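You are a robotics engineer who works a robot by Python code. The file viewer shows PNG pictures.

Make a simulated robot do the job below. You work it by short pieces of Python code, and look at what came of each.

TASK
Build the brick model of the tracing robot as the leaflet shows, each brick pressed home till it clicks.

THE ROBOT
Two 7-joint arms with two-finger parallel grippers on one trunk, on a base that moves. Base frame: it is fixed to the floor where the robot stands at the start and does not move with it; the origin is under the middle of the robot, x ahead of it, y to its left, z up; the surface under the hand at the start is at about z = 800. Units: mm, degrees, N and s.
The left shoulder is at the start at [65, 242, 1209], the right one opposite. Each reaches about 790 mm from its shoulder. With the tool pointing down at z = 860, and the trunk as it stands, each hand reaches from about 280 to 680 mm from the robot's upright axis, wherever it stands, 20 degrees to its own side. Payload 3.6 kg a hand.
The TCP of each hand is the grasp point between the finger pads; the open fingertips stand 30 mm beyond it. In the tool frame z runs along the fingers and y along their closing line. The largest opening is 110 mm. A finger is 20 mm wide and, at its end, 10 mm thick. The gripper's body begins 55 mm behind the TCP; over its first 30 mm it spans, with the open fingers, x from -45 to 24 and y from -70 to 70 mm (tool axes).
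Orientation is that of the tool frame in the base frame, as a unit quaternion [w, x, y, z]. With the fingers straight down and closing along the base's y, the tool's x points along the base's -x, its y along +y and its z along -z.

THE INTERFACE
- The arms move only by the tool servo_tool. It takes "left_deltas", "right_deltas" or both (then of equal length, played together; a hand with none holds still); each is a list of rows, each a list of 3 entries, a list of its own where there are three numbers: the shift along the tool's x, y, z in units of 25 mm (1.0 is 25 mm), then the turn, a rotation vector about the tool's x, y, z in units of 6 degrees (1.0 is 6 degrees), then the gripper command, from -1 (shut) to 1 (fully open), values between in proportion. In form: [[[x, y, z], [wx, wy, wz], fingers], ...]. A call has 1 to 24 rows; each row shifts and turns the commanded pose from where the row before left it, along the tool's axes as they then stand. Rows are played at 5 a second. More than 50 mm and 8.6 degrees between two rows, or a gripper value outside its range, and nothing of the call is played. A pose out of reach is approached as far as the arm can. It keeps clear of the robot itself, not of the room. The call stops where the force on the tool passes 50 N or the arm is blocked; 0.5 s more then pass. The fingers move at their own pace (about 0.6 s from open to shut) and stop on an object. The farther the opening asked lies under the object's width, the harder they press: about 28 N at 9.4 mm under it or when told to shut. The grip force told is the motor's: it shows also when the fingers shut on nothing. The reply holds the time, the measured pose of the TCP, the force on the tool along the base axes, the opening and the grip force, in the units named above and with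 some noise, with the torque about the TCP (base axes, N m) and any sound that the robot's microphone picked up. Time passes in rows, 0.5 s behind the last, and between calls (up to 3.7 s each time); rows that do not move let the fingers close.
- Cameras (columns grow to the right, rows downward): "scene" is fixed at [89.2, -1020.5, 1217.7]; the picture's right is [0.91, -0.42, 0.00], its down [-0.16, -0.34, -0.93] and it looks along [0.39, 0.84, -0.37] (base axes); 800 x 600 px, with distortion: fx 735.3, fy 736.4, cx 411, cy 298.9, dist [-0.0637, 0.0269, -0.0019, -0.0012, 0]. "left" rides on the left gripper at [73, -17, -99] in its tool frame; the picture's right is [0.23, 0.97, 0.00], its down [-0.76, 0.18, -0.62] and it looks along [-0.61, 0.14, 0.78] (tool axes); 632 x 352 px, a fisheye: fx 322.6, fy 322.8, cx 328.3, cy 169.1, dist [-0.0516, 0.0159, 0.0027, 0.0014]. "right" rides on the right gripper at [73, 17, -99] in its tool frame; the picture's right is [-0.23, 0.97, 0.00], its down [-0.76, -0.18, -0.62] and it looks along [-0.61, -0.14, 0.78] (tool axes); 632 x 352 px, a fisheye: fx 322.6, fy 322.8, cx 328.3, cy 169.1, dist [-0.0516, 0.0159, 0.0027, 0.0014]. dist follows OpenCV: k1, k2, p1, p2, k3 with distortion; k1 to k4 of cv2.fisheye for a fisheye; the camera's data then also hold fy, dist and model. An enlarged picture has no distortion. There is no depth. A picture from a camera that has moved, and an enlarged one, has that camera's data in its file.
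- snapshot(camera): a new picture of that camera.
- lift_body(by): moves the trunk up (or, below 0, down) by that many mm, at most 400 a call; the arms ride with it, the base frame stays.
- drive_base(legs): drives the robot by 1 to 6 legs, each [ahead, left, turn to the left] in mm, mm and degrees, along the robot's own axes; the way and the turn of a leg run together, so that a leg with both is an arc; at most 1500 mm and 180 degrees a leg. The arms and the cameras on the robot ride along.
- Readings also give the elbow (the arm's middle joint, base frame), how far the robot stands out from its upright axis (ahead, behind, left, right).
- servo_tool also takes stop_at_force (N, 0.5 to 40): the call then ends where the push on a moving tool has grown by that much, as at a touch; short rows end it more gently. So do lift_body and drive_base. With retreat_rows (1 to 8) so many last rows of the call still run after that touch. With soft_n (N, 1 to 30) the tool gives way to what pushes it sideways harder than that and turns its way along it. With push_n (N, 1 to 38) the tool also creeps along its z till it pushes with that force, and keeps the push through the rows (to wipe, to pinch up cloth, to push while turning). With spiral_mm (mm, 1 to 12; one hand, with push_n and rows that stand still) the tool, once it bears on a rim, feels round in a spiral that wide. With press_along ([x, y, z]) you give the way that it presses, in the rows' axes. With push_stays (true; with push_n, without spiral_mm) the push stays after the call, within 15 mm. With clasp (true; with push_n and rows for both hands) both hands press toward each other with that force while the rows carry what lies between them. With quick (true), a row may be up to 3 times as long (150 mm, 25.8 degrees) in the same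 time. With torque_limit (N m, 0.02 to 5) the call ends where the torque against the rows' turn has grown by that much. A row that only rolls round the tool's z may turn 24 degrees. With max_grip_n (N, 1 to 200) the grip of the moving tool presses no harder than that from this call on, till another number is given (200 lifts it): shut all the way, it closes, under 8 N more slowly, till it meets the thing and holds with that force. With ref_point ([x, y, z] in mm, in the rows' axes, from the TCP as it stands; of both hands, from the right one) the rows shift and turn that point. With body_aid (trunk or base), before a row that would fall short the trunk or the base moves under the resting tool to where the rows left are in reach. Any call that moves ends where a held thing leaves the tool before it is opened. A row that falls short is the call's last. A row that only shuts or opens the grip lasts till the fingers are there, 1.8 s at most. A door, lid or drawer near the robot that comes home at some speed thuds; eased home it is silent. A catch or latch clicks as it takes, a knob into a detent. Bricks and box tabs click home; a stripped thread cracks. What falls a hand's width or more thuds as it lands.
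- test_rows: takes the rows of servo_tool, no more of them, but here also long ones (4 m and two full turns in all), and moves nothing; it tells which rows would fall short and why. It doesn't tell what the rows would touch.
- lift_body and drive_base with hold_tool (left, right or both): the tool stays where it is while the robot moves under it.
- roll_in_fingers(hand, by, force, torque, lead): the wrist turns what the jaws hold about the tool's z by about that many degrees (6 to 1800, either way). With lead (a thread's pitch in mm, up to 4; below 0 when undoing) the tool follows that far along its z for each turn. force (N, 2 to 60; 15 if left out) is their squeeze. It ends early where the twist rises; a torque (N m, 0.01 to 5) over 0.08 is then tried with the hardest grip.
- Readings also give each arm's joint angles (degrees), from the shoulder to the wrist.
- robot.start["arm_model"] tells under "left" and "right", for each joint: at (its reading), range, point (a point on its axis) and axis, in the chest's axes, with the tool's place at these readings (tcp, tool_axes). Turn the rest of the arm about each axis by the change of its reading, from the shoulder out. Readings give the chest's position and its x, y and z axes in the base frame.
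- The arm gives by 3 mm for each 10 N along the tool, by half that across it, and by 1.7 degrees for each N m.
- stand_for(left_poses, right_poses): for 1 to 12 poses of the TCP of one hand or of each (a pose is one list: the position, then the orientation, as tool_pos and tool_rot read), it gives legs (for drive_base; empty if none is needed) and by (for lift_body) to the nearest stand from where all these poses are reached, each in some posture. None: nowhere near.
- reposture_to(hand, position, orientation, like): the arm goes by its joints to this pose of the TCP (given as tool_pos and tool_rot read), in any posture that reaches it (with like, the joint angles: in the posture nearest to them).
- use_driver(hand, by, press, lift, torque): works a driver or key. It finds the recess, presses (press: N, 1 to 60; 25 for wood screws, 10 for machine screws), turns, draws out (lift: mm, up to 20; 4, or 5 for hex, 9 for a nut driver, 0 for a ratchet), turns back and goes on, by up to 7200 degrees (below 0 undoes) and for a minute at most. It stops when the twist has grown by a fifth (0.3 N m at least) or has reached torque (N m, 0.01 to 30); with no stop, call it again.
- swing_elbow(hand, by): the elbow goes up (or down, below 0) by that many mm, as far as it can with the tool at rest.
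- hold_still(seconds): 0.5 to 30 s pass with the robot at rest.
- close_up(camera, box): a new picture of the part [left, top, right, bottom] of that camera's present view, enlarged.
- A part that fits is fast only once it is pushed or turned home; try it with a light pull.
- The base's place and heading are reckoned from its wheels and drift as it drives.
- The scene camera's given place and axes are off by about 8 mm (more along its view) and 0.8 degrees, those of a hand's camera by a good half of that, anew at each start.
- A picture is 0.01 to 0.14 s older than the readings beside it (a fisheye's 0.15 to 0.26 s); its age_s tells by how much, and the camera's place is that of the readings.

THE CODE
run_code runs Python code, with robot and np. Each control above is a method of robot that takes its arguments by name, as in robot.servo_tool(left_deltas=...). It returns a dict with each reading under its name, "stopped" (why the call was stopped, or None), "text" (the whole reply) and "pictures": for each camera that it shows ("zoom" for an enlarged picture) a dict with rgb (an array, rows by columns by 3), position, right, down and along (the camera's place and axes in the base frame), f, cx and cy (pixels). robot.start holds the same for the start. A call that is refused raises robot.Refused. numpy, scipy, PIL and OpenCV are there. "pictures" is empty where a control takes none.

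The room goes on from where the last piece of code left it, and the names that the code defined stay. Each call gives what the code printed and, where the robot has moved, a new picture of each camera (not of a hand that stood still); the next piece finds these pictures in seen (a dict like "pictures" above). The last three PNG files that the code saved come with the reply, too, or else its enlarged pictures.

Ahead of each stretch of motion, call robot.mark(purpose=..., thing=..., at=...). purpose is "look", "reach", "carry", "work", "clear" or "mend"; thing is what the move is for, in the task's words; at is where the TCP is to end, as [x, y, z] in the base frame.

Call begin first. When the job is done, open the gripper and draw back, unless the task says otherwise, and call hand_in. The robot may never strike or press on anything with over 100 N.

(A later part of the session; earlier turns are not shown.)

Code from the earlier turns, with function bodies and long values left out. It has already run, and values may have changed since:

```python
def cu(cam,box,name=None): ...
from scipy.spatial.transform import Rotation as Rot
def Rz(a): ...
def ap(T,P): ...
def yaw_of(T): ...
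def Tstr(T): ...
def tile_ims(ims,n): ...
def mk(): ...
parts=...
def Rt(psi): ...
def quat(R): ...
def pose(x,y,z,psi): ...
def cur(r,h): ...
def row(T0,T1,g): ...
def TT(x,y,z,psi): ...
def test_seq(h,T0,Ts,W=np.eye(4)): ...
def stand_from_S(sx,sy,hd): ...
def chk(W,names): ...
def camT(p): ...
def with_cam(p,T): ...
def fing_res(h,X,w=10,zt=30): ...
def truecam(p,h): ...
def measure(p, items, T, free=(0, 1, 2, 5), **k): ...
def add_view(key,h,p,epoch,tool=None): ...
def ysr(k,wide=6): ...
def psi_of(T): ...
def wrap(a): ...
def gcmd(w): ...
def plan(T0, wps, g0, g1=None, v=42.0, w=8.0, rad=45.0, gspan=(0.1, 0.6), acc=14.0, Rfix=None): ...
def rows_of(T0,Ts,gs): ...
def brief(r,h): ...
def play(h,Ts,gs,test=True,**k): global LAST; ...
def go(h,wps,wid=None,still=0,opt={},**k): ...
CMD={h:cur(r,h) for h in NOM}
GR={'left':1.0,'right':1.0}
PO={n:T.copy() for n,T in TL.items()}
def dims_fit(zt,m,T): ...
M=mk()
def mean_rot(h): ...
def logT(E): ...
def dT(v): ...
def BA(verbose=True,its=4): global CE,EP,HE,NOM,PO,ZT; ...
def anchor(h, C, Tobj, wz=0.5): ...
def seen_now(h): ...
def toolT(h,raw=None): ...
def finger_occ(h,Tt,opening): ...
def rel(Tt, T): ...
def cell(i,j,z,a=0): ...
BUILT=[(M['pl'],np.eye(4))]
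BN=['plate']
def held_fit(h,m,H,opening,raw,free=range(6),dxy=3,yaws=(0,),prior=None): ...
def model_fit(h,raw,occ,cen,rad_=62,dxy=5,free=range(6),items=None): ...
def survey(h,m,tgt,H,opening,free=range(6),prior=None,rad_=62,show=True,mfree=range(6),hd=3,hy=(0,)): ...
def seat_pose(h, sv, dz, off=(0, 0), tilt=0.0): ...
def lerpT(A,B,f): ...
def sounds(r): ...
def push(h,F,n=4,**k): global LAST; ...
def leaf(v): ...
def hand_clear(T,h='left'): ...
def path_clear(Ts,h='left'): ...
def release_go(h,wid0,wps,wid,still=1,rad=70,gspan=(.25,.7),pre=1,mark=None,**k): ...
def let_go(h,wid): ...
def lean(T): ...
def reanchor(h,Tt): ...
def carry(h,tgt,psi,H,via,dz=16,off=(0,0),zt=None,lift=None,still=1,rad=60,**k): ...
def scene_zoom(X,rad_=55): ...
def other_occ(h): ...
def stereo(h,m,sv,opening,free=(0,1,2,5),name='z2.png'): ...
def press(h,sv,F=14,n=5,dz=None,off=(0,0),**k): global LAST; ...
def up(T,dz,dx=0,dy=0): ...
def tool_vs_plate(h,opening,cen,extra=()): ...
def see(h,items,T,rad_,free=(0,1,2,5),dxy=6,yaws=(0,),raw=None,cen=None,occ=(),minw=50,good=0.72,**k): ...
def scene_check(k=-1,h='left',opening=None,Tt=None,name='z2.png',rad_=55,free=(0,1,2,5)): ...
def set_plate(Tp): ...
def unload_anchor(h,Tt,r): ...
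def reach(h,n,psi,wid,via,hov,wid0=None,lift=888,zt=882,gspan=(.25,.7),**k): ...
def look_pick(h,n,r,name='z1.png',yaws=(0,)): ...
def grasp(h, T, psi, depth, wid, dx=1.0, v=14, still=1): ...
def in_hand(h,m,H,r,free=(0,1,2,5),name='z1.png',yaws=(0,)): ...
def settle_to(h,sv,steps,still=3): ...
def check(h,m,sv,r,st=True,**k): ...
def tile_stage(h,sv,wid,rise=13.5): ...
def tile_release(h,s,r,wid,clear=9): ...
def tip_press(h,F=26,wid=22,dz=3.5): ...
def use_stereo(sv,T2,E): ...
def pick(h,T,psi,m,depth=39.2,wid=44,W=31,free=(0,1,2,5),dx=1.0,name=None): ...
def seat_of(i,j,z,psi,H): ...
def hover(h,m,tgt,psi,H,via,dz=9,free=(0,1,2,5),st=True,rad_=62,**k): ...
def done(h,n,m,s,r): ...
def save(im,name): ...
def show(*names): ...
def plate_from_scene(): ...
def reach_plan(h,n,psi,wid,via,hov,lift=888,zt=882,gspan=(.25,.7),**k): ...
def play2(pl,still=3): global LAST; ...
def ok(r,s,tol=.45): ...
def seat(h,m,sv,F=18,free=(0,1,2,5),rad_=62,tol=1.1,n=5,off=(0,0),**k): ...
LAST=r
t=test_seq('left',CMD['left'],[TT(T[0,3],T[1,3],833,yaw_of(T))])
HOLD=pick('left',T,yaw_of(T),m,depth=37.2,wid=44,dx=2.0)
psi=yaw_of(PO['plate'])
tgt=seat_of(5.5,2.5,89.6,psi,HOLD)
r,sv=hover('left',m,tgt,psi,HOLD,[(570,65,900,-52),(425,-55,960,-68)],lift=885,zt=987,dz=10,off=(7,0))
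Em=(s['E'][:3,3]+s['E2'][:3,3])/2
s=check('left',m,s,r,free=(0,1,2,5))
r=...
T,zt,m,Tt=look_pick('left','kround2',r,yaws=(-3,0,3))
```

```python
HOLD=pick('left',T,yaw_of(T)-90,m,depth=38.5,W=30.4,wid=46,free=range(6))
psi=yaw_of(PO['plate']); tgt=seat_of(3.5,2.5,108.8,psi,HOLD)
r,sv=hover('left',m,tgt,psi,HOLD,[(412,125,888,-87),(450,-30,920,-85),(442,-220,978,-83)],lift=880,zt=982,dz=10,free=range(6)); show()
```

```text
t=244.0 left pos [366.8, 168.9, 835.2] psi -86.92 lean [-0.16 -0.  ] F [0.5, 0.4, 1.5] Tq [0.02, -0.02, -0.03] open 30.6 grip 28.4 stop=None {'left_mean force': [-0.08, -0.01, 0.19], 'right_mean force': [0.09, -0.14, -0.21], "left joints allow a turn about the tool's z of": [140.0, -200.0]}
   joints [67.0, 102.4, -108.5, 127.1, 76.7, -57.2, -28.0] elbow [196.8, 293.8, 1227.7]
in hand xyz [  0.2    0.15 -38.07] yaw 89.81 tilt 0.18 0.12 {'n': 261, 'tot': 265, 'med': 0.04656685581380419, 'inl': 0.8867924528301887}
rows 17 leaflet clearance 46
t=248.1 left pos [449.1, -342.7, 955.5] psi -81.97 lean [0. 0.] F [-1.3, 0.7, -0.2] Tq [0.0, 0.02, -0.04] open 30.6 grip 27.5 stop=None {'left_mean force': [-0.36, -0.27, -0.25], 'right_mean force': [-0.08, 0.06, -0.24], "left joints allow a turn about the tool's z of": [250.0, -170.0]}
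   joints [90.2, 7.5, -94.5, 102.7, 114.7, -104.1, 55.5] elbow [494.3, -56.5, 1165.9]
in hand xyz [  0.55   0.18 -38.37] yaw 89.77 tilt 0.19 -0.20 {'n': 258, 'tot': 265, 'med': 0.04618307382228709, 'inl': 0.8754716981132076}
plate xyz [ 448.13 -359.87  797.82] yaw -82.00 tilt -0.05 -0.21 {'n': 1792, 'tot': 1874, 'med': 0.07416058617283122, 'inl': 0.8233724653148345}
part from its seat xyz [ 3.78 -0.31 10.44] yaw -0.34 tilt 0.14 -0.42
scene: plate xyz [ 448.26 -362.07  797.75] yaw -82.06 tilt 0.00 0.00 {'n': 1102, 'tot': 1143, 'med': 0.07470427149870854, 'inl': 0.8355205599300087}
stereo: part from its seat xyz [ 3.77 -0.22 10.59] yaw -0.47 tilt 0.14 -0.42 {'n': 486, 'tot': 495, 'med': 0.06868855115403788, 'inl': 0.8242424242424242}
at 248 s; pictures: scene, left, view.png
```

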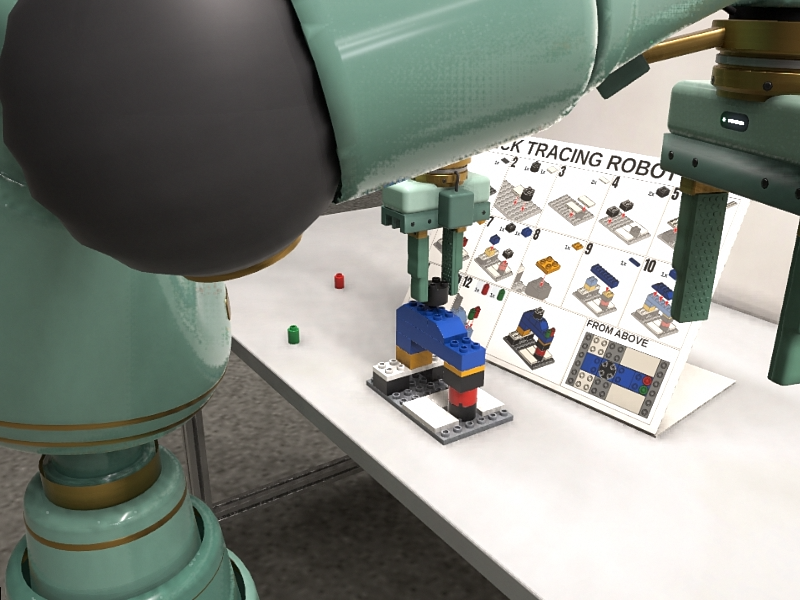

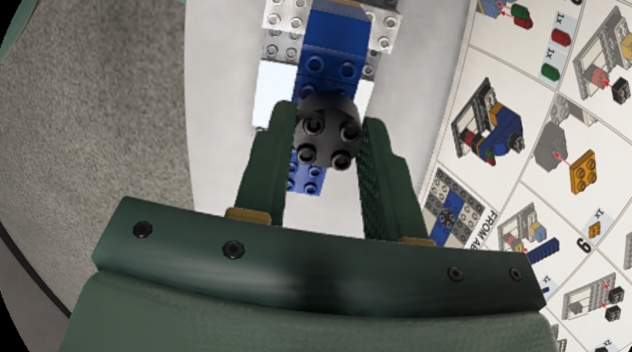

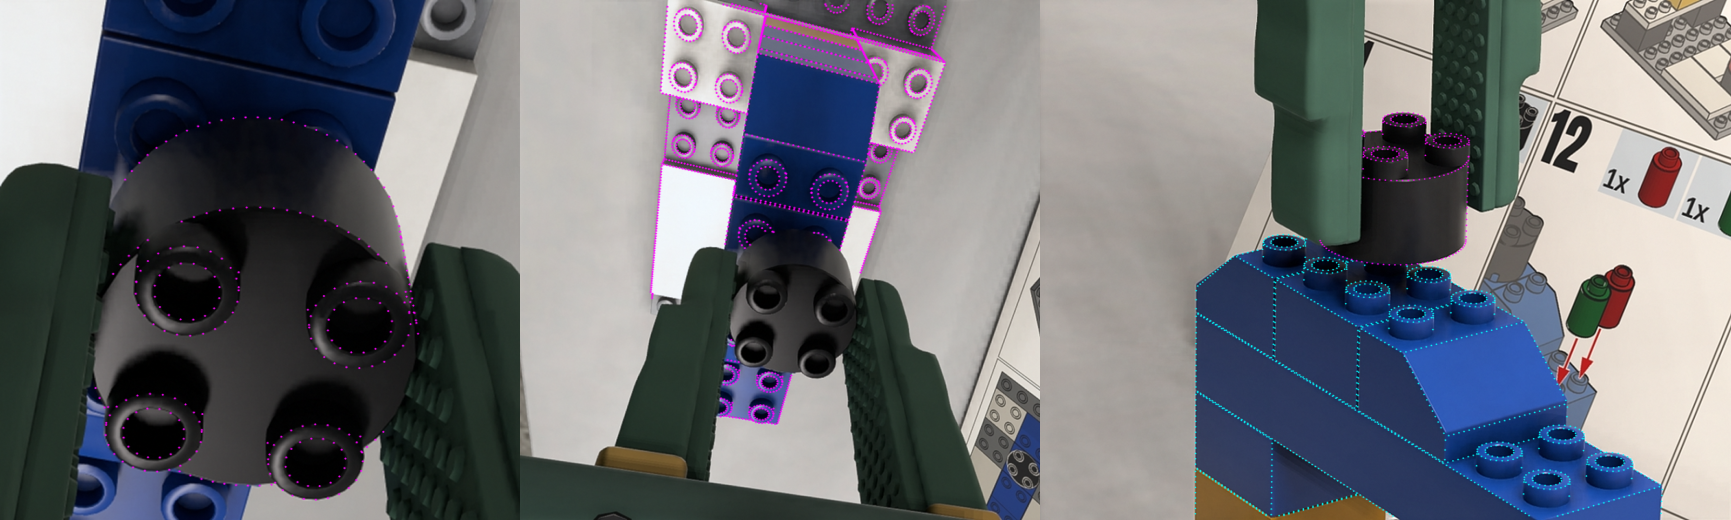

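```python
r,s=seat('left',m,sv,F=18,free=range(6)); ok(r,s)
Ts_=done('left','kround2',m,s,r); show()
x,y,z=CMD['left'][:3,3]; G=PO['green'][:2,3]+[1,0]
for pg in (-82,-40,8):
  for hz in (864,872):
    print(pg,hz,test_seq('left',CMD['left'],[TT(x,y,1000,-82),TT(425,-225,960,(pg-82)/2),TT(385,-165,880,pg),TT(*G,hz,pg),TT(*G,834,pg),TT(*G,hz,pg),TT(385,-185,885,pg),TT(385,-330,950,pg),TT(440,-425,960,pg),TT(448,-416,925,pg)])[:150])
```

```text
t=249.2 left pos [447.1, -343.8, 950.2] psi -81.40 lean [ 0.09 -0.07] F [-0.4, 0.3, 0.2] Tq [0.01, 0.0, -0.02] open 30.6 grip 27.9 stop=None {'left_mean force': [0.14, 0.29, -0.44], 'right_mean force': [-0.2, -0.13, -0.07], "left joints allow a turn about the tool's z of": [250.0, -170.0]}
   joints [89.6, 7.3, -95.0, 103.1, 113.8, -103.6, 56.4] elbow [497.0, -56.4, 1165.1]
in hand xyz [  0.49   0.19 -38.27] yaw 89.76 tilt 0.15 -0.15 {'n': 254, 'tot': 265, 'med': 0.05353550260525186, 'inl': 0.8528301886792453}
plate xyz [ 449.35 -360.45  798.18] yaw -82.05 tilt 0.09 -0.11 {'n': 2133, 'tot': 2287, 'med': 0.08541264446415588, 'inl': 0.7529514648010495}
part from its seat xyz [-0.21  0.43  5.08] yaw 0.15 tilt 0.13 -0.38
t=250.4 left pos [445.4, -343.8, 944.0] psi -81.65 lean [-0.16 -0.01] F [0.1, 2.8, 18.1] Tq [0.15, 0.1, 0.03] open 30.6 grip 28.2 stop=None {'left_mean force': [-0.18, 2.19, 13.95], 'right_mean force': [-0.06, 0.01, -0.19], "left joints allow a turn about the tool's z of": [250.0, -170.0], 'heard': 'click'}
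   joints [88.9, 7.1, -95.3, 102.4, 112.8, -103.3, 55.9] elbow [492.1, -59.1, 1161.9] ['heard: click']
in hand xyz [  0.42   0.2  -38.3 ] yaw 89.80 tilt 0.08 0.07 {'n': 260, 'tot': 265, 'med': 0.04735442750981278, 'inl': 0.8679245283018868}
plate xyz [ 448.99 -359.94  797.47] yaw -82.07 tilt 0.05 -0.05 {'n': 2160, 'tot': 2322, 'med': 0.08466364074215046, 'inl': 0.7484926787252368}
part from its seat xyz [ 0.14 -0.03 -0.09] yaw 0.14 tilt -0.08 -0.18
scene: plate xyz [ 448.3  -362.01  797.74] yaw -82.10 tilt 0.00 0.00 0.84 | height over the seat -0.05 {'n': 200, 'tot': 202, 'med': 0.092143747808629, 'inl': 0.8168316831683168}
-82 864 every row is in reach
-82 872 every row is in reach
-40 864 every row is in reach
-40 872 every row is in reach
8 864 every row is in reach
8 872 every row is in reach
at 250 s; pictures: scene, left, view.png
```

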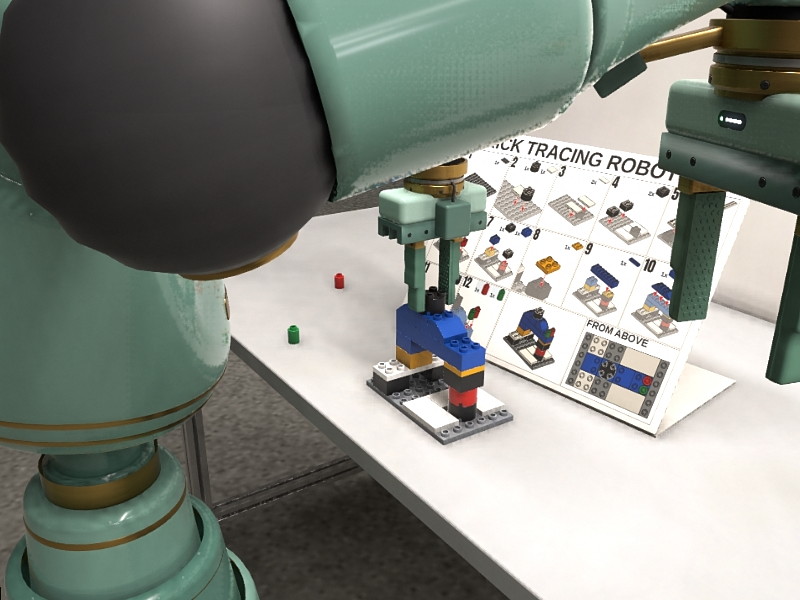

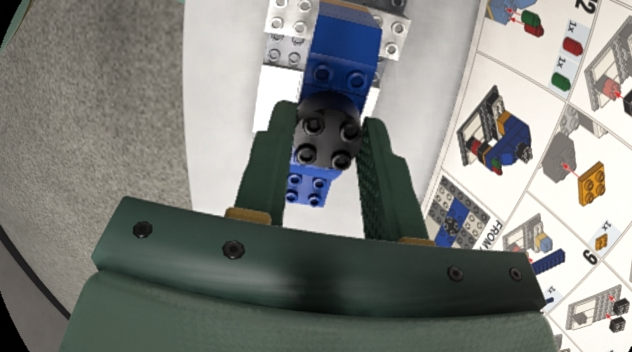

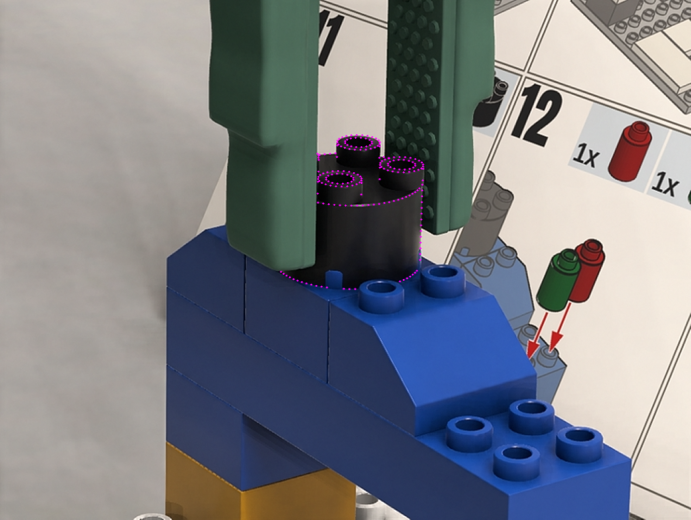

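```python
import inspect
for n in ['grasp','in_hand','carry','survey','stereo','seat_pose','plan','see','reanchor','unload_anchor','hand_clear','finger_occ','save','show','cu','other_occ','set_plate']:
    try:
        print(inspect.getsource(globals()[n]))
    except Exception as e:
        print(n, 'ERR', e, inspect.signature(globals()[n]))
import os
print([f for f in os.listdir('.') if f.endswith('.png')][:80], os.getcwd())
print({k:Tstr(v) for k,v in PO.items() if k in('green','red','plate')}, parts)
s=robot.snapshot(camera='scene')
from PIL import Image
Image.fromarray(s['pictures']['scene']['rgb']).save('sc.png')
```

```text
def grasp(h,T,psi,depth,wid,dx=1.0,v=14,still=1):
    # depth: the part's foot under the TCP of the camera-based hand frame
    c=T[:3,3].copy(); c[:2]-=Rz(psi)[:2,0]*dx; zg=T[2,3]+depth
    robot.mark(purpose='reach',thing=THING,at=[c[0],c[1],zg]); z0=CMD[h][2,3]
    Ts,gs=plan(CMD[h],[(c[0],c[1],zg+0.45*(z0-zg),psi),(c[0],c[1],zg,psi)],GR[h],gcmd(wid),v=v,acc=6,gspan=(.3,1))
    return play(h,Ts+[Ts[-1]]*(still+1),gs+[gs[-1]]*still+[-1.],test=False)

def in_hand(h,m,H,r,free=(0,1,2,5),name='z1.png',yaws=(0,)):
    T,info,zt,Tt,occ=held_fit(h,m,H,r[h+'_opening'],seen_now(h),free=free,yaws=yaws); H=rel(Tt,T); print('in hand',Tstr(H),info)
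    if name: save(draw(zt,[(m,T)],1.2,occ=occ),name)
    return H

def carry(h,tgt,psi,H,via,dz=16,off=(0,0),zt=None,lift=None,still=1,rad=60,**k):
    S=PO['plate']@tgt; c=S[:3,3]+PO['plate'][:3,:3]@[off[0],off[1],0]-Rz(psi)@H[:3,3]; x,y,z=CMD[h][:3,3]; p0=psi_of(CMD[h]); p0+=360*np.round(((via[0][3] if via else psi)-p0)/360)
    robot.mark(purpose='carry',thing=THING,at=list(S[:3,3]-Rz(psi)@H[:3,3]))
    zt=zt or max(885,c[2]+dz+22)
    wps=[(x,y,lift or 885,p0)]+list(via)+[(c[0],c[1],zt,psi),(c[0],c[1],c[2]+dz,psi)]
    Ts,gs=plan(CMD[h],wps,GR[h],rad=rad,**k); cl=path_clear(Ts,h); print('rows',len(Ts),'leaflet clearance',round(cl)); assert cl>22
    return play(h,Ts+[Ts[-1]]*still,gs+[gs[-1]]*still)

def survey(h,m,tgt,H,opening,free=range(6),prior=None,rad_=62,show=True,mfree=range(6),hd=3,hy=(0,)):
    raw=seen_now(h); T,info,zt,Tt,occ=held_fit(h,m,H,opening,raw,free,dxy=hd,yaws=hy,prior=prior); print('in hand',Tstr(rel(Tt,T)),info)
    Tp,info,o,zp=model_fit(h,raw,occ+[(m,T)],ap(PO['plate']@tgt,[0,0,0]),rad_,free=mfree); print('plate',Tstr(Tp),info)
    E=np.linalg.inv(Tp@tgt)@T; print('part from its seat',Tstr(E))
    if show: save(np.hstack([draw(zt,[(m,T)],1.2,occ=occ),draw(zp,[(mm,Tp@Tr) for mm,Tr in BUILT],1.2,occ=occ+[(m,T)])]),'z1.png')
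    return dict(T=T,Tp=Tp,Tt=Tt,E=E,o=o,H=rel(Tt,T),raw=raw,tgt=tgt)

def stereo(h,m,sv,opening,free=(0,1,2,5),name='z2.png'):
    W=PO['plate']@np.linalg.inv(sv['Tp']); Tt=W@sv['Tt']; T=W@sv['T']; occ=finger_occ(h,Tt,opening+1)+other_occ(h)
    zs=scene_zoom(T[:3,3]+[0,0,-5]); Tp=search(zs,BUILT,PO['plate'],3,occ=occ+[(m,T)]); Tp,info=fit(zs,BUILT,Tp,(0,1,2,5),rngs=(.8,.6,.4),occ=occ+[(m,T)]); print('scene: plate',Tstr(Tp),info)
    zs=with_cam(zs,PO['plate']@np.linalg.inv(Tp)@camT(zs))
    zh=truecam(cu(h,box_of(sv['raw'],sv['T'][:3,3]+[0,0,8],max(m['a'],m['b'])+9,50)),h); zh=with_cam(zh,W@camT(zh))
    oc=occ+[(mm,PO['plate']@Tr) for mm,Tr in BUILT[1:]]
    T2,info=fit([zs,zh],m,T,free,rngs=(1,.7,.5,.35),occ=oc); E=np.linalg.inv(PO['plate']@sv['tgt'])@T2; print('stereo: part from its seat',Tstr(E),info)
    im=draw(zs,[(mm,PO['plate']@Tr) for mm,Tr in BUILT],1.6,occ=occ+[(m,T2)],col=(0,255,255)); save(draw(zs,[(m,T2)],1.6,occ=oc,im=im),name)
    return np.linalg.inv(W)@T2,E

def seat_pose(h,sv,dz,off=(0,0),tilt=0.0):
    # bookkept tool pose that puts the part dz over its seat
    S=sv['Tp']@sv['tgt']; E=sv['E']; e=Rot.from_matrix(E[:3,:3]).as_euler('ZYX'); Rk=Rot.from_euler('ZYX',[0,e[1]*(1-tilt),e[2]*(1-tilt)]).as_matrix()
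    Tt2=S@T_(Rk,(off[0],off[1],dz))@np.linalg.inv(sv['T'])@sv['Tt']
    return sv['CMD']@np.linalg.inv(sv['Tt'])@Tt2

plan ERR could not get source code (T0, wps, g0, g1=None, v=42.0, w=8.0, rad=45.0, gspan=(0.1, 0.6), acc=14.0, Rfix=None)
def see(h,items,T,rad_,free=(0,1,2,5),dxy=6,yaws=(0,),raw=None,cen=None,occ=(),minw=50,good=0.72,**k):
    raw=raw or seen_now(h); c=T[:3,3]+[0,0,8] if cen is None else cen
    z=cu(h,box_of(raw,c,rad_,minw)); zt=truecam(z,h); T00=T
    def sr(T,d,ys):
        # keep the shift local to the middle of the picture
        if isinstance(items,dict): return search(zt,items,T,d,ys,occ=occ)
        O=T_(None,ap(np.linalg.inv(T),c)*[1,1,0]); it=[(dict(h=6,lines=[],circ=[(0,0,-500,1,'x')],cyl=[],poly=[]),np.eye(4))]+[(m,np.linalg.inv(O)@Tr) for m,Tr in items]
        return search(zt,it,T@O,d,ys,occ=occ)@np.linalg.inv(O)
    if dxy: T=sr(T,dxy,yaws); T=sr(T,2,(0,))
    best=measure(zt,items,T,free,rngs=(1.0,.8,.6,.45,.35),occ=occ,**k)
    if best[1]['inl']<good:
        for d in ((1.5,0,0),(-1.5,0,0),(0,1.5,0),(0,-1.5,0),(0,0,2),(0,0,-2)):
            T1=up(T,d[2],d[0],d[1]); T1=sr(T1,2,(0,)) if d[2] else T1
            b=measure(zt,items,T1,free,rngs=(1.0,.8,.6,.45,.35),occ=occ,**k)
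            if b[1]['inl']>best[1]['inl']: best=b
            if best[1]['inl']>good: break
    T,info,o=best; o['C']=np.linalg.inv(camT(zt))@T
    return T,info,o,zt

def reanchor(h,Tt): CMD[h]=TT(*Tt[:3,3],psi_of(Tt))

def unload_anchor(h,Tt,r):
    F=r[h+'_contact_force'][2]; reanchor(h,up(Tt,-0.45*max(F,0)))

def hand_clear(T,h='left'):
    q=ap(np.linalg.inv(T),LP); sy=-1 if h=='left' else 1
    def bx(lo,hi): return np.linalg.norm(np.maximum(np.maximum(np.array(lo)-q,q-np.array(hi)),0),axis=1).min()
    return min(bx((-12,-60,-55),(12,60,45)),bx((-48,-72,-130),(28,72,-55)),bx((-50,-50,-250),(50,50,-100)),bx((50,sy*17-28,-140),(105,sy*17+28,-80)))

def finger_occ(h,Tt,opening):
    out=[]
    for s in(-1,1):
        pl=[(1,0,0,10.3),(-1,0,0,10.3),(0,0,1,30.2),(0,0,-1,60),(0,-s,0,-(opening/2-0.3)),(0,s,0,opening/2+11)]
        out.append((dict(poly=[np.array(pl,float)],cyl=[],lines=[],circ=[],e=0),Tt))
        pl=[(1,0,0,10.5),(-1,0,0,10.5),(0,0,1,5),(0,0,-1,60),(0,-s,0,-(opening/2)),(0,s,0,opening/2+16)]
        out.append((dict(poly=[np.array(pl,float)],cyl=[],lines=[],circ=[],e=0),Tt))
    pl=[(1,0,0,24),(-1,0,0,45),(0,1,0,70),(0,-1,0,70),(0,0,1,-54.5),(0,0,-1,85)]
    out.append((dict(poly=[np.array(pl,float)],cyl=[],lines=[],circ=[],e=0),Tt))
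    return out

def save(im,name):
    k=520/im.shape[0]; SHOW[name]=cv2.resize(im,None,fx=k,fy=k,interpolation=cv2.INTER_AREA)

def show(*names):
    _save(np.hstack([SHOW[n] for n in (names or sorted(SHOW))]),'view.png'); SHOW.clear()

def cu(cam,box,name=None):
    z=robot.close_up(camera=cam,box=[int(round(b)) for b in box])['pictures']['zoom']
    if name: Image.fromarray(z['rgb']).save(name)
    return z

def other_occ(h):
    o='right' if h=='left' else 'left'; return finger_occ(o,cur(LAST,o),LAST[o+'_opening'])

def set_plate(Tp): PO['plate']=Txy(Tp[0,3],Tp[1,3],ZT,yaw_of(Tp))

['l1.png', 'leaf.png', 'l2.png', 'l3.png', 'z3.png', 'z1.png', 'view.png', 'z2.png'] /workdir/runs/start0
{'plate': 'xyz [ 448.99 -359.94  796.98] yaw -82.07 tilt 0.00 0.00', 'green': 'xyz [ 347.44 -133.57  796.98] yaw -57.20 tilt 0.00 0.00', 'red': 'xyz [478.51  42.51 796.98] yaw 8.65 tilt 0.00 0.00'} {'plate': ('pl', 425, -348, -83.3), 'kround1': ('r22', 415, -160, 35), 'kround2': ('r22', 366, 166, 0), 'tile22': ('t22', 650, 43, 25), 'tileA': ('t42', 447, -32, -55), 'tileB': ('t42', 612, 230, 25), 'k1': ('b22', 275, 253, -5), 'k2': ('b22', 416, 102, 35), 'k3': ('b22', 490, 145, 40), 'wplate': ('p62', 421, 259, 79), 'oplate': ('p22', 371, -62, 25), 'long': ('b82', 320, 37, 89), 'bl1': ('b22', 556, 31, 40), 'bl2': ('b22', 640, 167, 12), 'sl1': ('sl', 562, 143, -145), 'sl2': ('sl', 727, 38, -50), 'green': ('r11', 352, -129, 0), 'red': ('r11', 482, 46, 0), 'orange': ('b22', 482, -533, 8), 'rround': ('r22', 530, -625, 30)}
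at 250 s; pictures: sc.png
```

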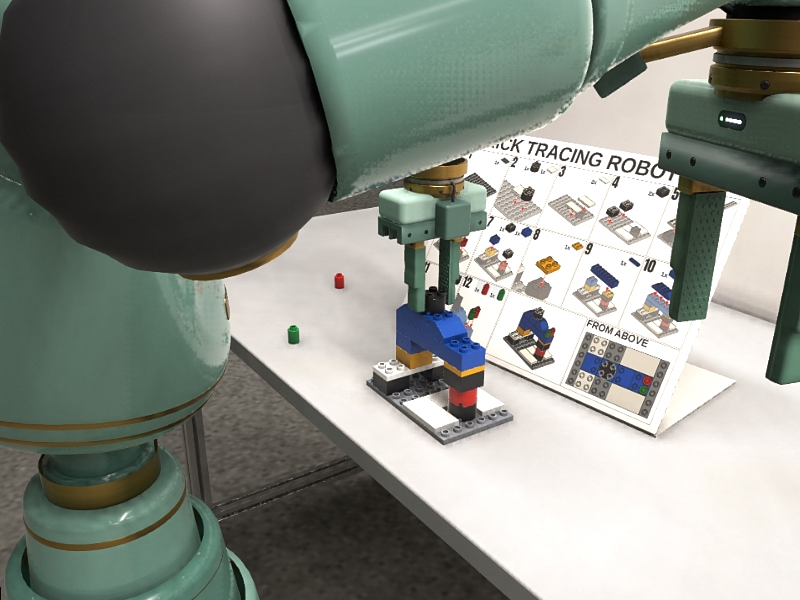

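```python
a=cu('scene',[490,295,690,430])['rgb']; b=cu('scene',[360,270,540,450])['rgb']
save(a,'z1.png'); save(b,'z2.png'); show()
print(BN); 
for (m,T),n in zip(BUILT,BN): print(n,Tstr(T))
print(M['r11'])
print(CMD['left'],GR,LAST['left_opening'])
```

```text
['plate', 'kround1', 'tile22', 'tileA', 'tileB', 'k2', 'k3', 'wplate', 'rround', 'orange', 'k1', 'bl1', 'oplate', 'long', 'bl2', 'sl1', 'sl2', 'kround2']
plate xyz [0. 0. 0.] yaw 0.00 tilt 0.00 0.00
kround1 xyz [48.   0.   6.4] yaw 90.00 tilt 0.00 0.00
tile22 xyz [16.   0.   6.4] yaw 90.00 tilt 0.00 0.00
tileA xyz [ 32.  -32.    6.4] yaw 0.00 tilt 0.00 0.00
tileB xyz [32.  32.   6.4] yaw 180.00 tilt 0.00 0.00
k2 xyz [-48.   32.    6.4] yaw 90.00 tilt 0.00 0.00
k3 xyz [-48.  -32.    6.4] yaw 180.00 tilt 0.00 0.00
wplate xyz [-48.    0.   25.6] yaw 90.00 tilt 0.00 0.00
rround xyz [48.   0.  25.6] yaw 90.00 tilt 0.00 0.00
orange xyz [-48.   0.  32.] yaw 90.00 tilt 0.00 0.00
k1 xyz [48.   0.  44.8] yaw 90.00 tilt 0.00 0.00
bl1 xyz [-48.    0.   51.2] yaw 90.00 tilt 0.00 0.00
oplate xyz [48.  0. 64.] yaw 90.00 tilt 0.00 0.00
long xyz [ 0.   0.  70.4] yaw 180.00 tilt 0.00 0.00
bl2 xyz [-16.    0.   89.6] yaw 90.00 tilt 0.00 0.00
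sl1 xyz [-48.    0.   89.6] yaw 180.00 tilt 0.00 0.00
sl2 xyz [16.   0.  89.6] yaw 0.00 tilt 0.00 0.00
kround2 xyz [-16.    0.  108.8] yaw 90.00 tilt 0.00 0.00
{'kind': 'round', 'h': 18.95, 'a': 7.73, 'b': 7.73, 'lines': [], 'circ': [(0, 0, 18.95, 7.73, 'body'), (0, 0, 0, 7.73, 'foot'), (0.0, 0.0, 23.2, 4.6, 'so'), (0.0, 0.0, 23.2, 2.93, 'si')], 'cyl': [(0, 0, 0, 18.95, 7.73), (0.0, 0.0, 18.95, 23.2, 4.6)], 'poly': [], 'studs': [(0.0, 0.0)]}
[[  -0.144    0.99     0.     446.67 ]
 [   0.99     0.144    0.    -343.677]
 [   0.       0.      -1.     936.342]
 [   0.       0.       0.       1.   ]] {'left': np.float64(-1.0), 'right': np.float64(0.2727272727272727)} 30.6
at 250 s; pictures: view.png
```

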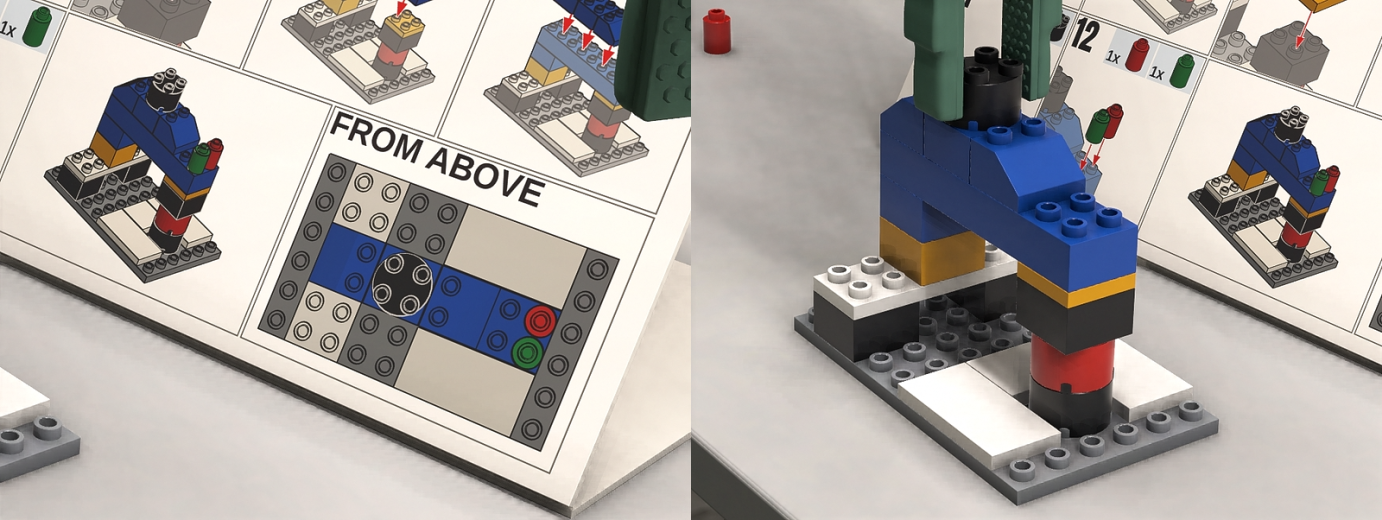

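```python
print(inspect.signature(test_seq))
h='left'
def tryp(T0,wps,**k):
    Ts,gs=plan(T0,wps,-1,**k); print('rows',len(Ts),'clear',round(path_clear(Ts,h)))
    return Ts
for psi in(-82,-45,8):
    print('psi',psi)
    T0=CMD[h]
    A=tryp(T0,[(446.7,-343.7,990,-82),(430,-200,965,(-82+psi)/2),(435,-70,915,psi),(478.5,42.5,882,psi),(478.5,42.5,ZT+67,psi)],rad=60)
    wps=[(446.7,-343.7,990,-82),(430,-200,965,(-82+psi)/2),(435,-70,915,psi),(478.5,42.5,882,psi),(478.5,42.5,ZT+67,psi),(478.5,42.5,ZT+39,psi),(478.5,42.5,885,psi),(425,-70,915,psi),(400,-250,965,psi),(410,-380,965,psi),(465,-414,960,psi),(465,-414,926,psi)]
    print(test_seq(h,T0,[TT(*w) for w in wps]))
```

```text
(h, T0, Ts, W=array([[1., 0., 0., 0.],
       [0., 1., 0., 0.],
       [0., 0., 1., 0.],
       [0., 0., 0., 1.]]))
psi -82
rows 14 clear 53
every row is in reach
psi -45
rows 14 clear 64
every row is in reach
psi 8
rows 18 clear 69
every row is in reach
at 250 s; pictures: scene
```

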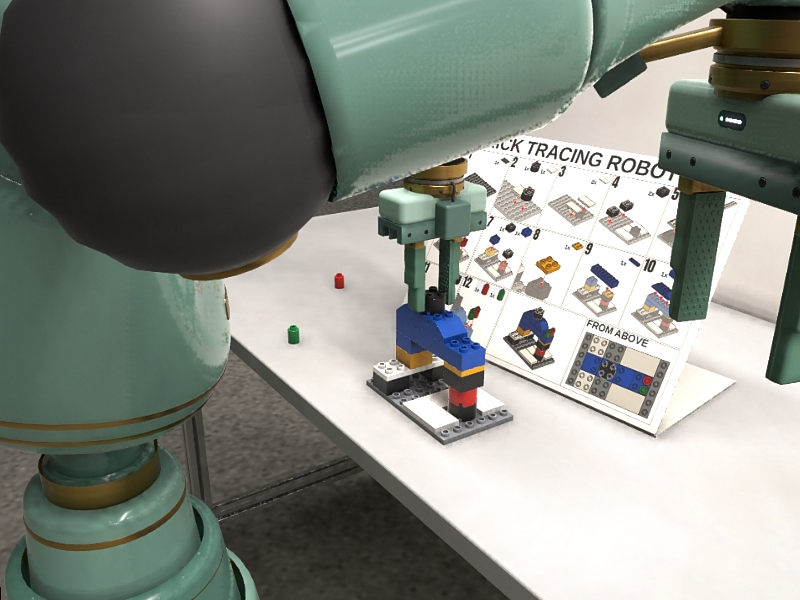

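```python
h='left'
r=let_go(h,42); print(brief(r,h))
THING='red 1x1 round brick'
r=reach(h,'red',-82,36,[(428,-200,970,-82),(432,-70,915,-82)],67,lift=992,zt=884,gspan=(.35,.75))
print(brief(r,h))
T,zt,m,Tt=look_pick(h,'red',r); show()
```

```text
t=251.4 left pos [447.6, -344.2, 944.9] psi -81.65 lean [ 0.09 -0.07] F [-0.2, -0.2, -0.2] Tq [0.01, -0.01, -0.03] open 42.4 grip 0.1 stop=None {'left_mean force': [0.21, 0.02, -0.15], 'right_mean force': [0.14, -0.26, 0.25], "left joints allow a turn about the tool's z of": [250.0, -170.0]}
   joints [89.0, 7.1, -95.4, 102.3, 112.9, -103.2, 55.8] elbow [494.0, -60.1, 1164.1]
t=251.4 left pos [447.6, -344.2, 944.9] psi -81.65 lean [ 0.09 -0.07] F [-0.2, -0.2, -0.2] Tq [0.01, -0.01, -0.03] open 42.4 grip 0.1 stop=None {'left_mean force': [0.21, 0.02, -0.15], 'right_mean force': [0.14, -0.26, 0.25], "left joints allow a turn about the tool's z of": [250.0, -170.0]}
   joints [89.0, 7.1, -95.4, 102.3, 112.9, -103.2, 55.8] elbow [494.0, -60.1, 1164.1]
rows 14 leaflet clearance 55
t=254.9 left pos [477.8, 43.5, 863.4] psi -81.89 lean [-0.08 -0.09] F [-0.1, 0.1, 1.0] Tq [0.0, 0.01, 0.02] open 36.8 grip 0.1 stop=None {'left_mean force': [-0.38, -0.11, -0.03], 'right_mean force': [-0.15, -0.05, -0.18], "left joints allow a turn about the tool's z of": [170.0, -170.0]}
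   joints [73.0, 77.3, -95.4, 124.2, 91.6, -82.1, 2.0] elbow [321.2, 259.3, 1164.0]
t=254.9 left pos [477.8, 43.5, 863.4] psi -81.89 lean [-0.08 -0.09] F [-0.1, 0.1, 1.0] Tq [0.0, 0.01, 0.02] open 36.8 grip 0.1 stop=None {'left_mean force': [-0.38, -0.11, -0.03], 'right_mean force': [-0.15, -0.05, -0.18], "left joints allow a turn about the tool's z of": [170.0, -170.0]}
   joints [73.0, 77.3, -95.4, 124.2, 91.6, -82.1, 2.0] elbow [321.2, 259.3, 1164.0]
red xyz [478.8   42.49 796.72] yaw 8.65 tilt 0.00 0.00 {'n': 132, 'tot': 132, 'med': 0.04680902375917631, 'inl': 0.9848484848484849} 
 from hand xyz [  0.31   1.57 -66.71] yaw 90.56 tilt 0.08 0.07 tool [477.094  42.649 863.421] cmd [478.512  42.509 863.983]
at 255 s; pictures: scene, left, view.png
```

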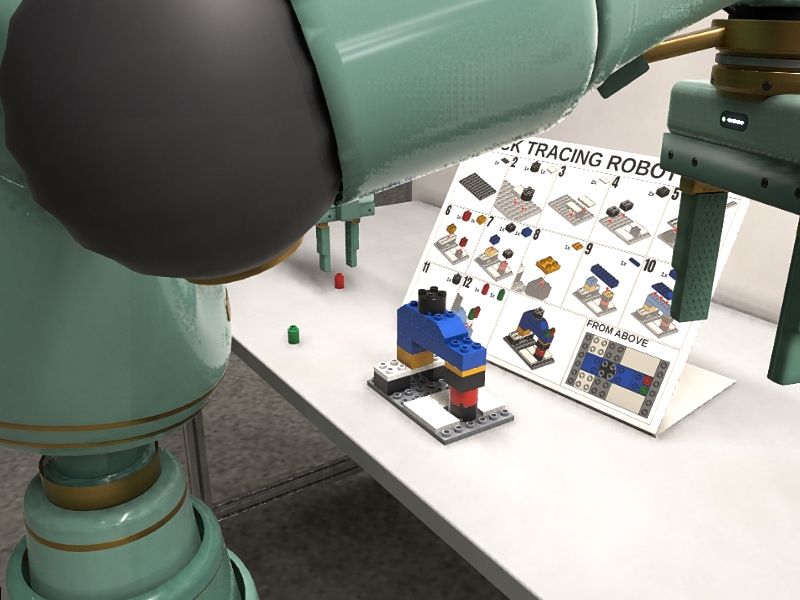

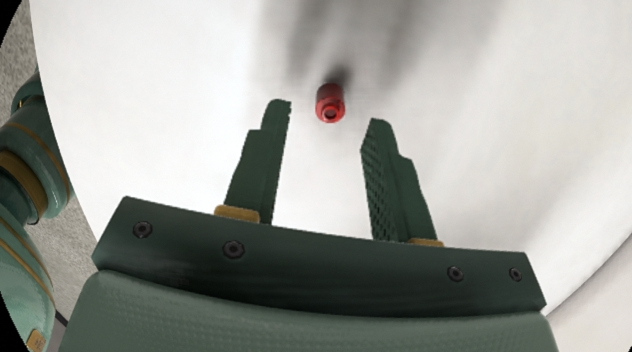

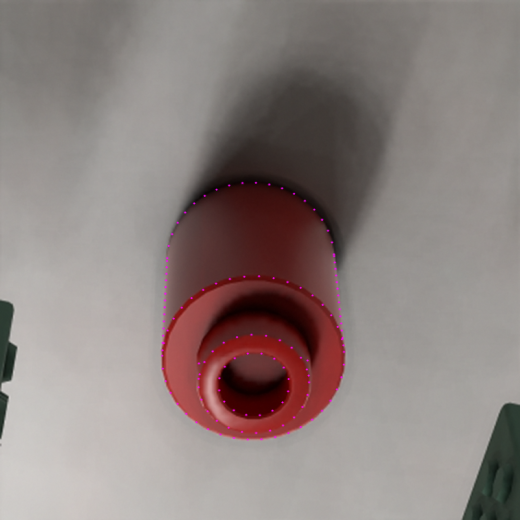

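```python
plate_from_scene()
HOLD=pick(h,T,-82,m,depth=39.2,wid=29,W=14.5,free=(0,1,2),name='z1.png'); print(brief(LAST,h)); show()
```

```text
scene: plate xyz [ 449.34 -361.9   797.48] yaw -82.05 tilt 0.00 0.00 0.87
t=256.7 left pos [480.4, 43.2, 836.0] psi -81.97 lean [0.16 0.01] F [0.5, 0.0, 0.0] Tq [-0.01, -0.01, 0.03] open 14.5 grip 28.0 stop=None {'left_mean force': [0.33, -0.18, 0.22], 'right_mean force': [-0.16, -0.02, 0.17], "left joints allow a turn about the tool's z of": [170.0, -170.0]}
   joints [69.8, 74.9, -96.3, 120.4, 87.7, -78.0, 0.4] elbow [325.8, 256.8, 1152.4]
in hand xyz [  1.22   0.27 -39.19] yaw 90.65 tilt 0.00 0.00 {'n': 84, 'tot': 84, 'med': 0.050866841429901104, 'inl': 0.9285714285714286}
t=256.7 left pos [480.4, 43.2, 836.0] psi -81.97 lean [0.16 0.01] F [0.5, 0.0, 0.0] Tq [-0.01, -0.01, 0.03] open 14.5 grip 28.0 stop=None {'left_mean force': [0.33, -0.18, 0.22], 'right_mean force': [-0.16, -0.02, 0.17], "left joints allow a turn about the tool's z of": [170.0, -170.0]}
   joints [69.8, 74.9, -96.3, 120.4, 87.7, -78.0, 0.4] elbow [325.8, 256.8, 1152.4]
at 257 s; pictures: scene, left, view.png
```

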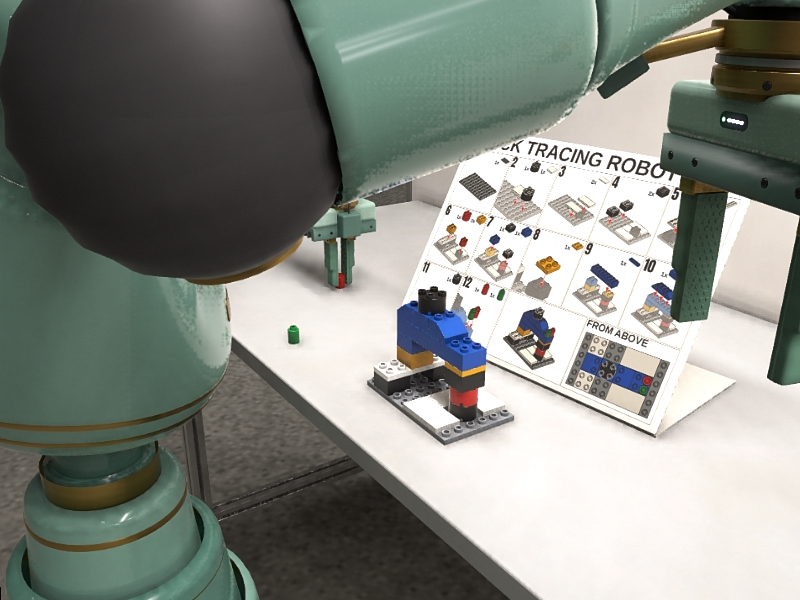

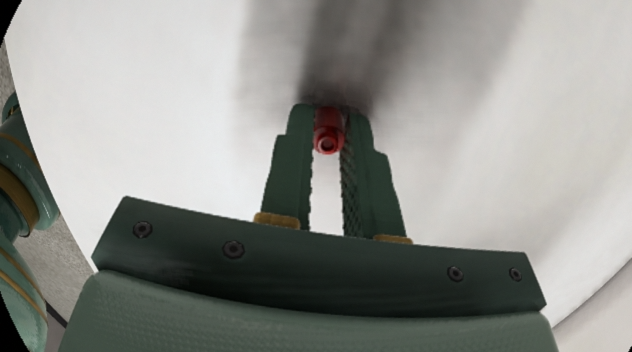

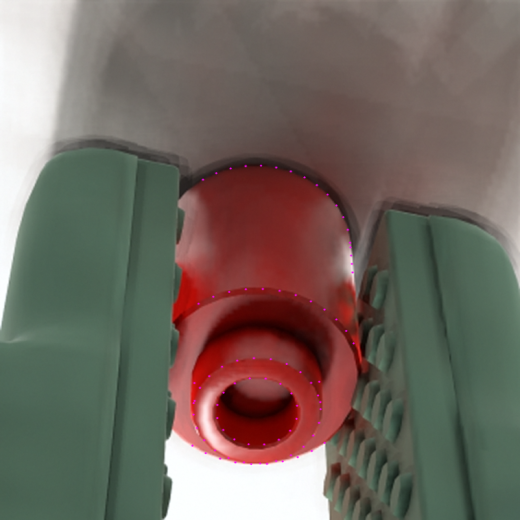

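```python
tgt=seat_of(8,3,89.6,-82,HOLD); print(Tstr(PO['plate']@tgt))
via=[(432,-70,930,-82),(432,-235,990,-82)]
S=PO['plate']@tgt; c=S[:3,3]-Rz(-82)@HOLD[:3,3]
Ts,gs=plan(CMD[h],[(*CMD[h][:2,3],885,-82)]+via+[(c[0],c[1],990,-82),(c[0],c[1],c[2]+12,-82)],GR[h],rad=60)
print(np.round([T_[:3,3] for T_ in Ts],0).tolist())
foot=np.array([ap(np.linalg.inv(PO['plate']),t[:3,3]-[0,0,39.2]) for t in Ts]); print(np.round(foot[-9:],0).tolist())
ok_=all(f[2]>140 for f in foot if -75<f[0]<20) and all(f[2]>120 for f in foot if 20<=f[0]<45)
print(ok_)
assert ok_
r,sv=hover(h,m,tgt,-82,HOLD,via,dz=12,lift=885,zt=990,free=(0,1,2)); show()
```

```text
xyz [ 465.41 -414.05  886.58] yaw 7.95 tilt 0.00 0.00
[[479.0, 43.0, 845.0], [478.0, 42.0, 867.0], [469.0, 20.0, 892.0], [455.0, -14.0, 908.0], [443.0, -48.0, 921.0], [435.0, -84.0, 935.0], [432.0, -121.0, 949.0], [432.0, -158.0, 962.0], [432.0, -195.0, 975.0], [435.0, -233.0, 984.0], [439.0, -272.0, 989.0], [446.0, -311.0, 990.0], [453.0, -350.0, 990.0], [460.0, -388.0, 987.0], [465.0, -413.0, 967.0], [465.0, -413.0, 946.0], [465.0, -413.0, 938.0]]
[[-165.0, 5.0, 139.0], [-127.0, 2.0, 148.0], [-88.0, 2.0, 153.0], [-49.0, 3.0, 154.0], [-9.0, 5.0, 154.0], [30.0, 7.0, 151.0], [54.0, 8.0, 130.0], [55.0, 8.0, 109.0], [55.0, 8.0, 102.0]]
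True
rows 17 leaflet clearance 58
t=260.7 left pos [465.4, -411.4, 939.8] psi -81.97 lean [0.16 0.01] F [-0.5, -0.1, -0.4] Tq [0.02, 0.02, 0.01] open 14.5 grip 28.0 stop=None {'left_mean force': [-0.27, 0.32, 0.02], 'right_mean force': [-0.11, 0.08, 0.09], "left joints allow a turn about the tool's z of": [230.0, -160.0]}
   joints [87.7, -5.0, -94.1, 83.5, 113.3, -103.5, 48.8] elbow [480.1, -123.5, 1153.6]
in hand xyz [  1.23   0.25 -39.07] yaw 90.65 tilt 0.00 0.00 {'n': 84, 'tot': 84, 'med': 0.04470516590551055, 'inl': 0.8690476190476191}
plate xyz [ 449.84 -360.09  797.29] yaw -82.00 tilt 0.06 -0.10 {'n': 800, 'tot': 819, 'med': 0.061516716264187914, 'inl': 0.8363858363858364}
part from its seat xyz [ 0.07  1.04 12.87] yaw 0.77 tilt -0.05 -0.11
scene: plate xyz [ 449.79 -361.15  797.09] yaw -81.94 tilt 0.00 0.00 {'n': 1734, 'tot': 1797, 'med': 0.08055770063547299, 'inl': 0.8319421257651641}
stereo: part from its seat xyz [ 0.04  1.39 13.47] yaw 13.17 tilt -0.02 -0.12 {'n': 160, 'tot': 160, 'med': 0.07268860564551596, 'inl': 0.83125}
at 261 s; pictures: scene, left, view.png
```

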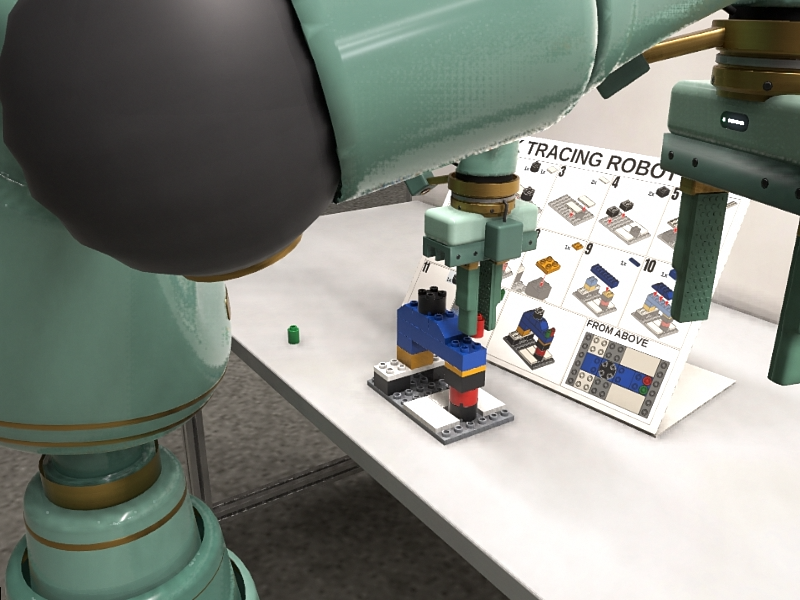

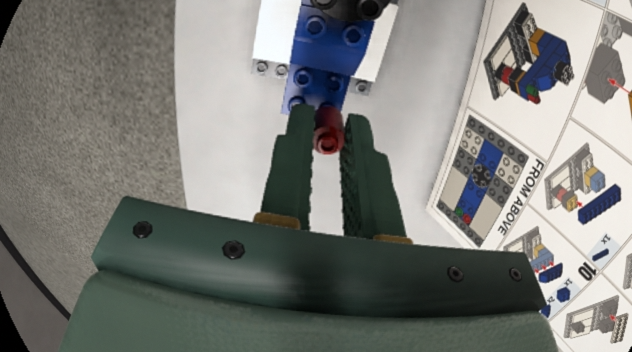

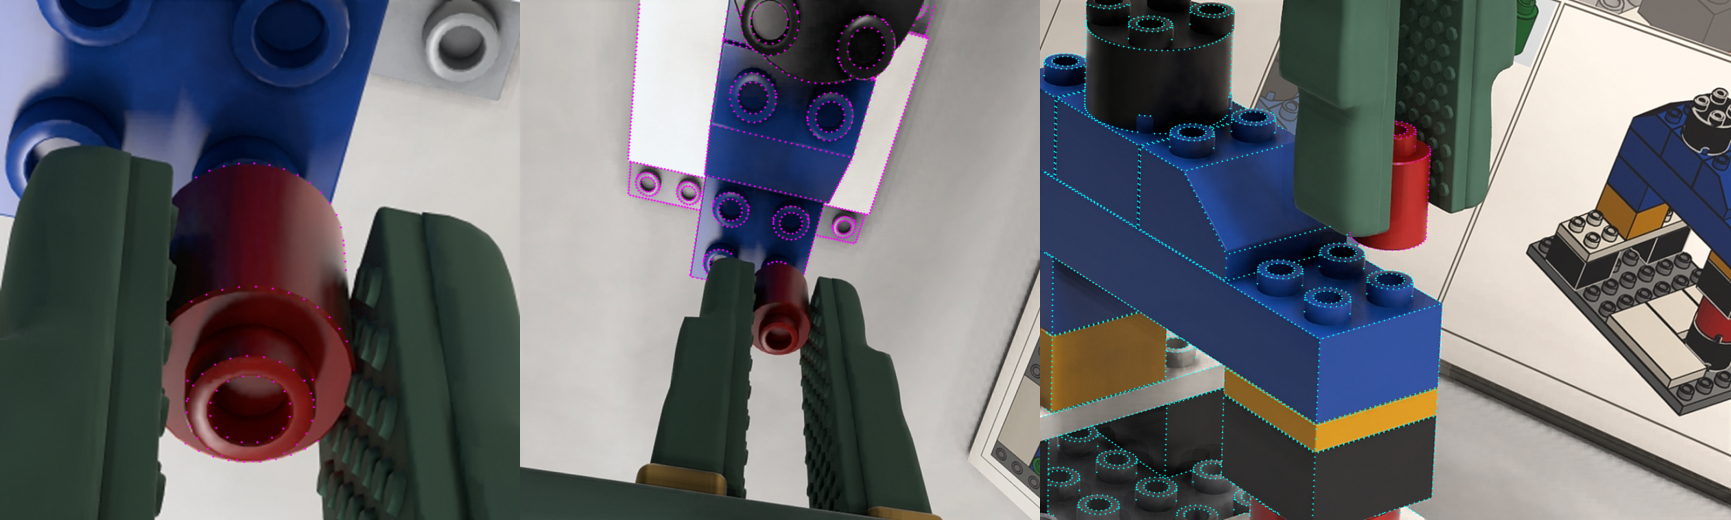

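```python
def round_fix(sv,w=.75):
    # blend hand-only and stereo positions; a 1x1 round has no yaw of its own
    S=sv['Tp']@sv['tgt']; E=sv['E'].copy(); p=E[:3,3]*(1-w)+sv['E2'][:3,3]*w
    e=Rot.from_matrix(E[:3,:3]).as_euler('ZYX'); E[:3,:3]=Rot.from_euler('ZYX',[0,e[1],e[2]]).as_matrix(); E[:3,3]=p
    sv['E']=E; sv['T']=S@E; sv['H']=rel(sv['Tt'],sv['T']); print('used',Tstr(E),'| hold',Tstr(sv['H']))
round_fix(sv)
e=sv['E'][:2,3]
r=settle_to(h,sv,[((sv['E'][2,3]+5.9)/2,tuple(e*.35)),(5.9,tuple(e*.12))])
s=check(h,m,sv,r,st=True,free=(0,1,2)); round_fix(s); show()
```

```text
used xyz [ 0.05  1.31 13.32] yaw 0.00 tilt -0.05 -0.11 | hold xyz [  0.97   0.22 -38.62] yaw 89.88 tilt 0.00 -0.00
t=262.5 left pos [465.5, -412.2, 931.0] psi -81.97 lean [0.16 0.01] F [-0.5, -0.1, -0.3] Tq [0.01, 0.02, -0.01] open 14.5 grip 28.0 stop=None {'left_mean force': [0.18, 0.24, -0.04], 'right_mean force': [0.07, 0.04, -0.12], "left joints allow a turn about the tool's z of": [230.0, -150.0]}
   joints [86.7, -5.3, -94.4, 82.7, 112.2, -102.9, 48.2] elbow [477.0, -129.0, 1149.0]
in hand xyz [  1.15   0.2  -38.94] yaw 89.88 tilt 0.00 -0.00 {'n': 84, 'tot': 84, 'med': 0.04565112478070685, 'inl': 0.8809523809523809}
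plate xyz [ 448.93 -360.52  798.04] yaw -82.10 tilt 0.06 -0.04 {'n': 786, 'tot': 807, 'med': 0.06015674927484814, 'inl': 0.8339529120198265}
part from its seat xyz [1.34 0.23 4.83] yaw -0.01 tilt -0.04 -0.09
scene: plate xyz [ 449.58 -361.51  797.23] yaw -81.92 tilt 0.00 0.00 {'n': 1665, 'tot': 1723, 'med': 0.07994970425623063, 'inl': 0.8380731282646546}
stereo: part from its seat xyz [1.2  0.73 5.52] yaw 35.06 tilt 0.02 -0.10 {'n': 166, 'tot': 167, 'med': 0.08671682869080158, 'inl': 0.8802395209580839}
used xyz [1.23 0.61 5.35] yaw -0.00 tilt -0.04 -0.09 | hold xyz [  0.77   0.09 -38.42] yaw 89.89 tilt 0.00 -0.00
at 263 s; pictures: scene, left, view.png
```

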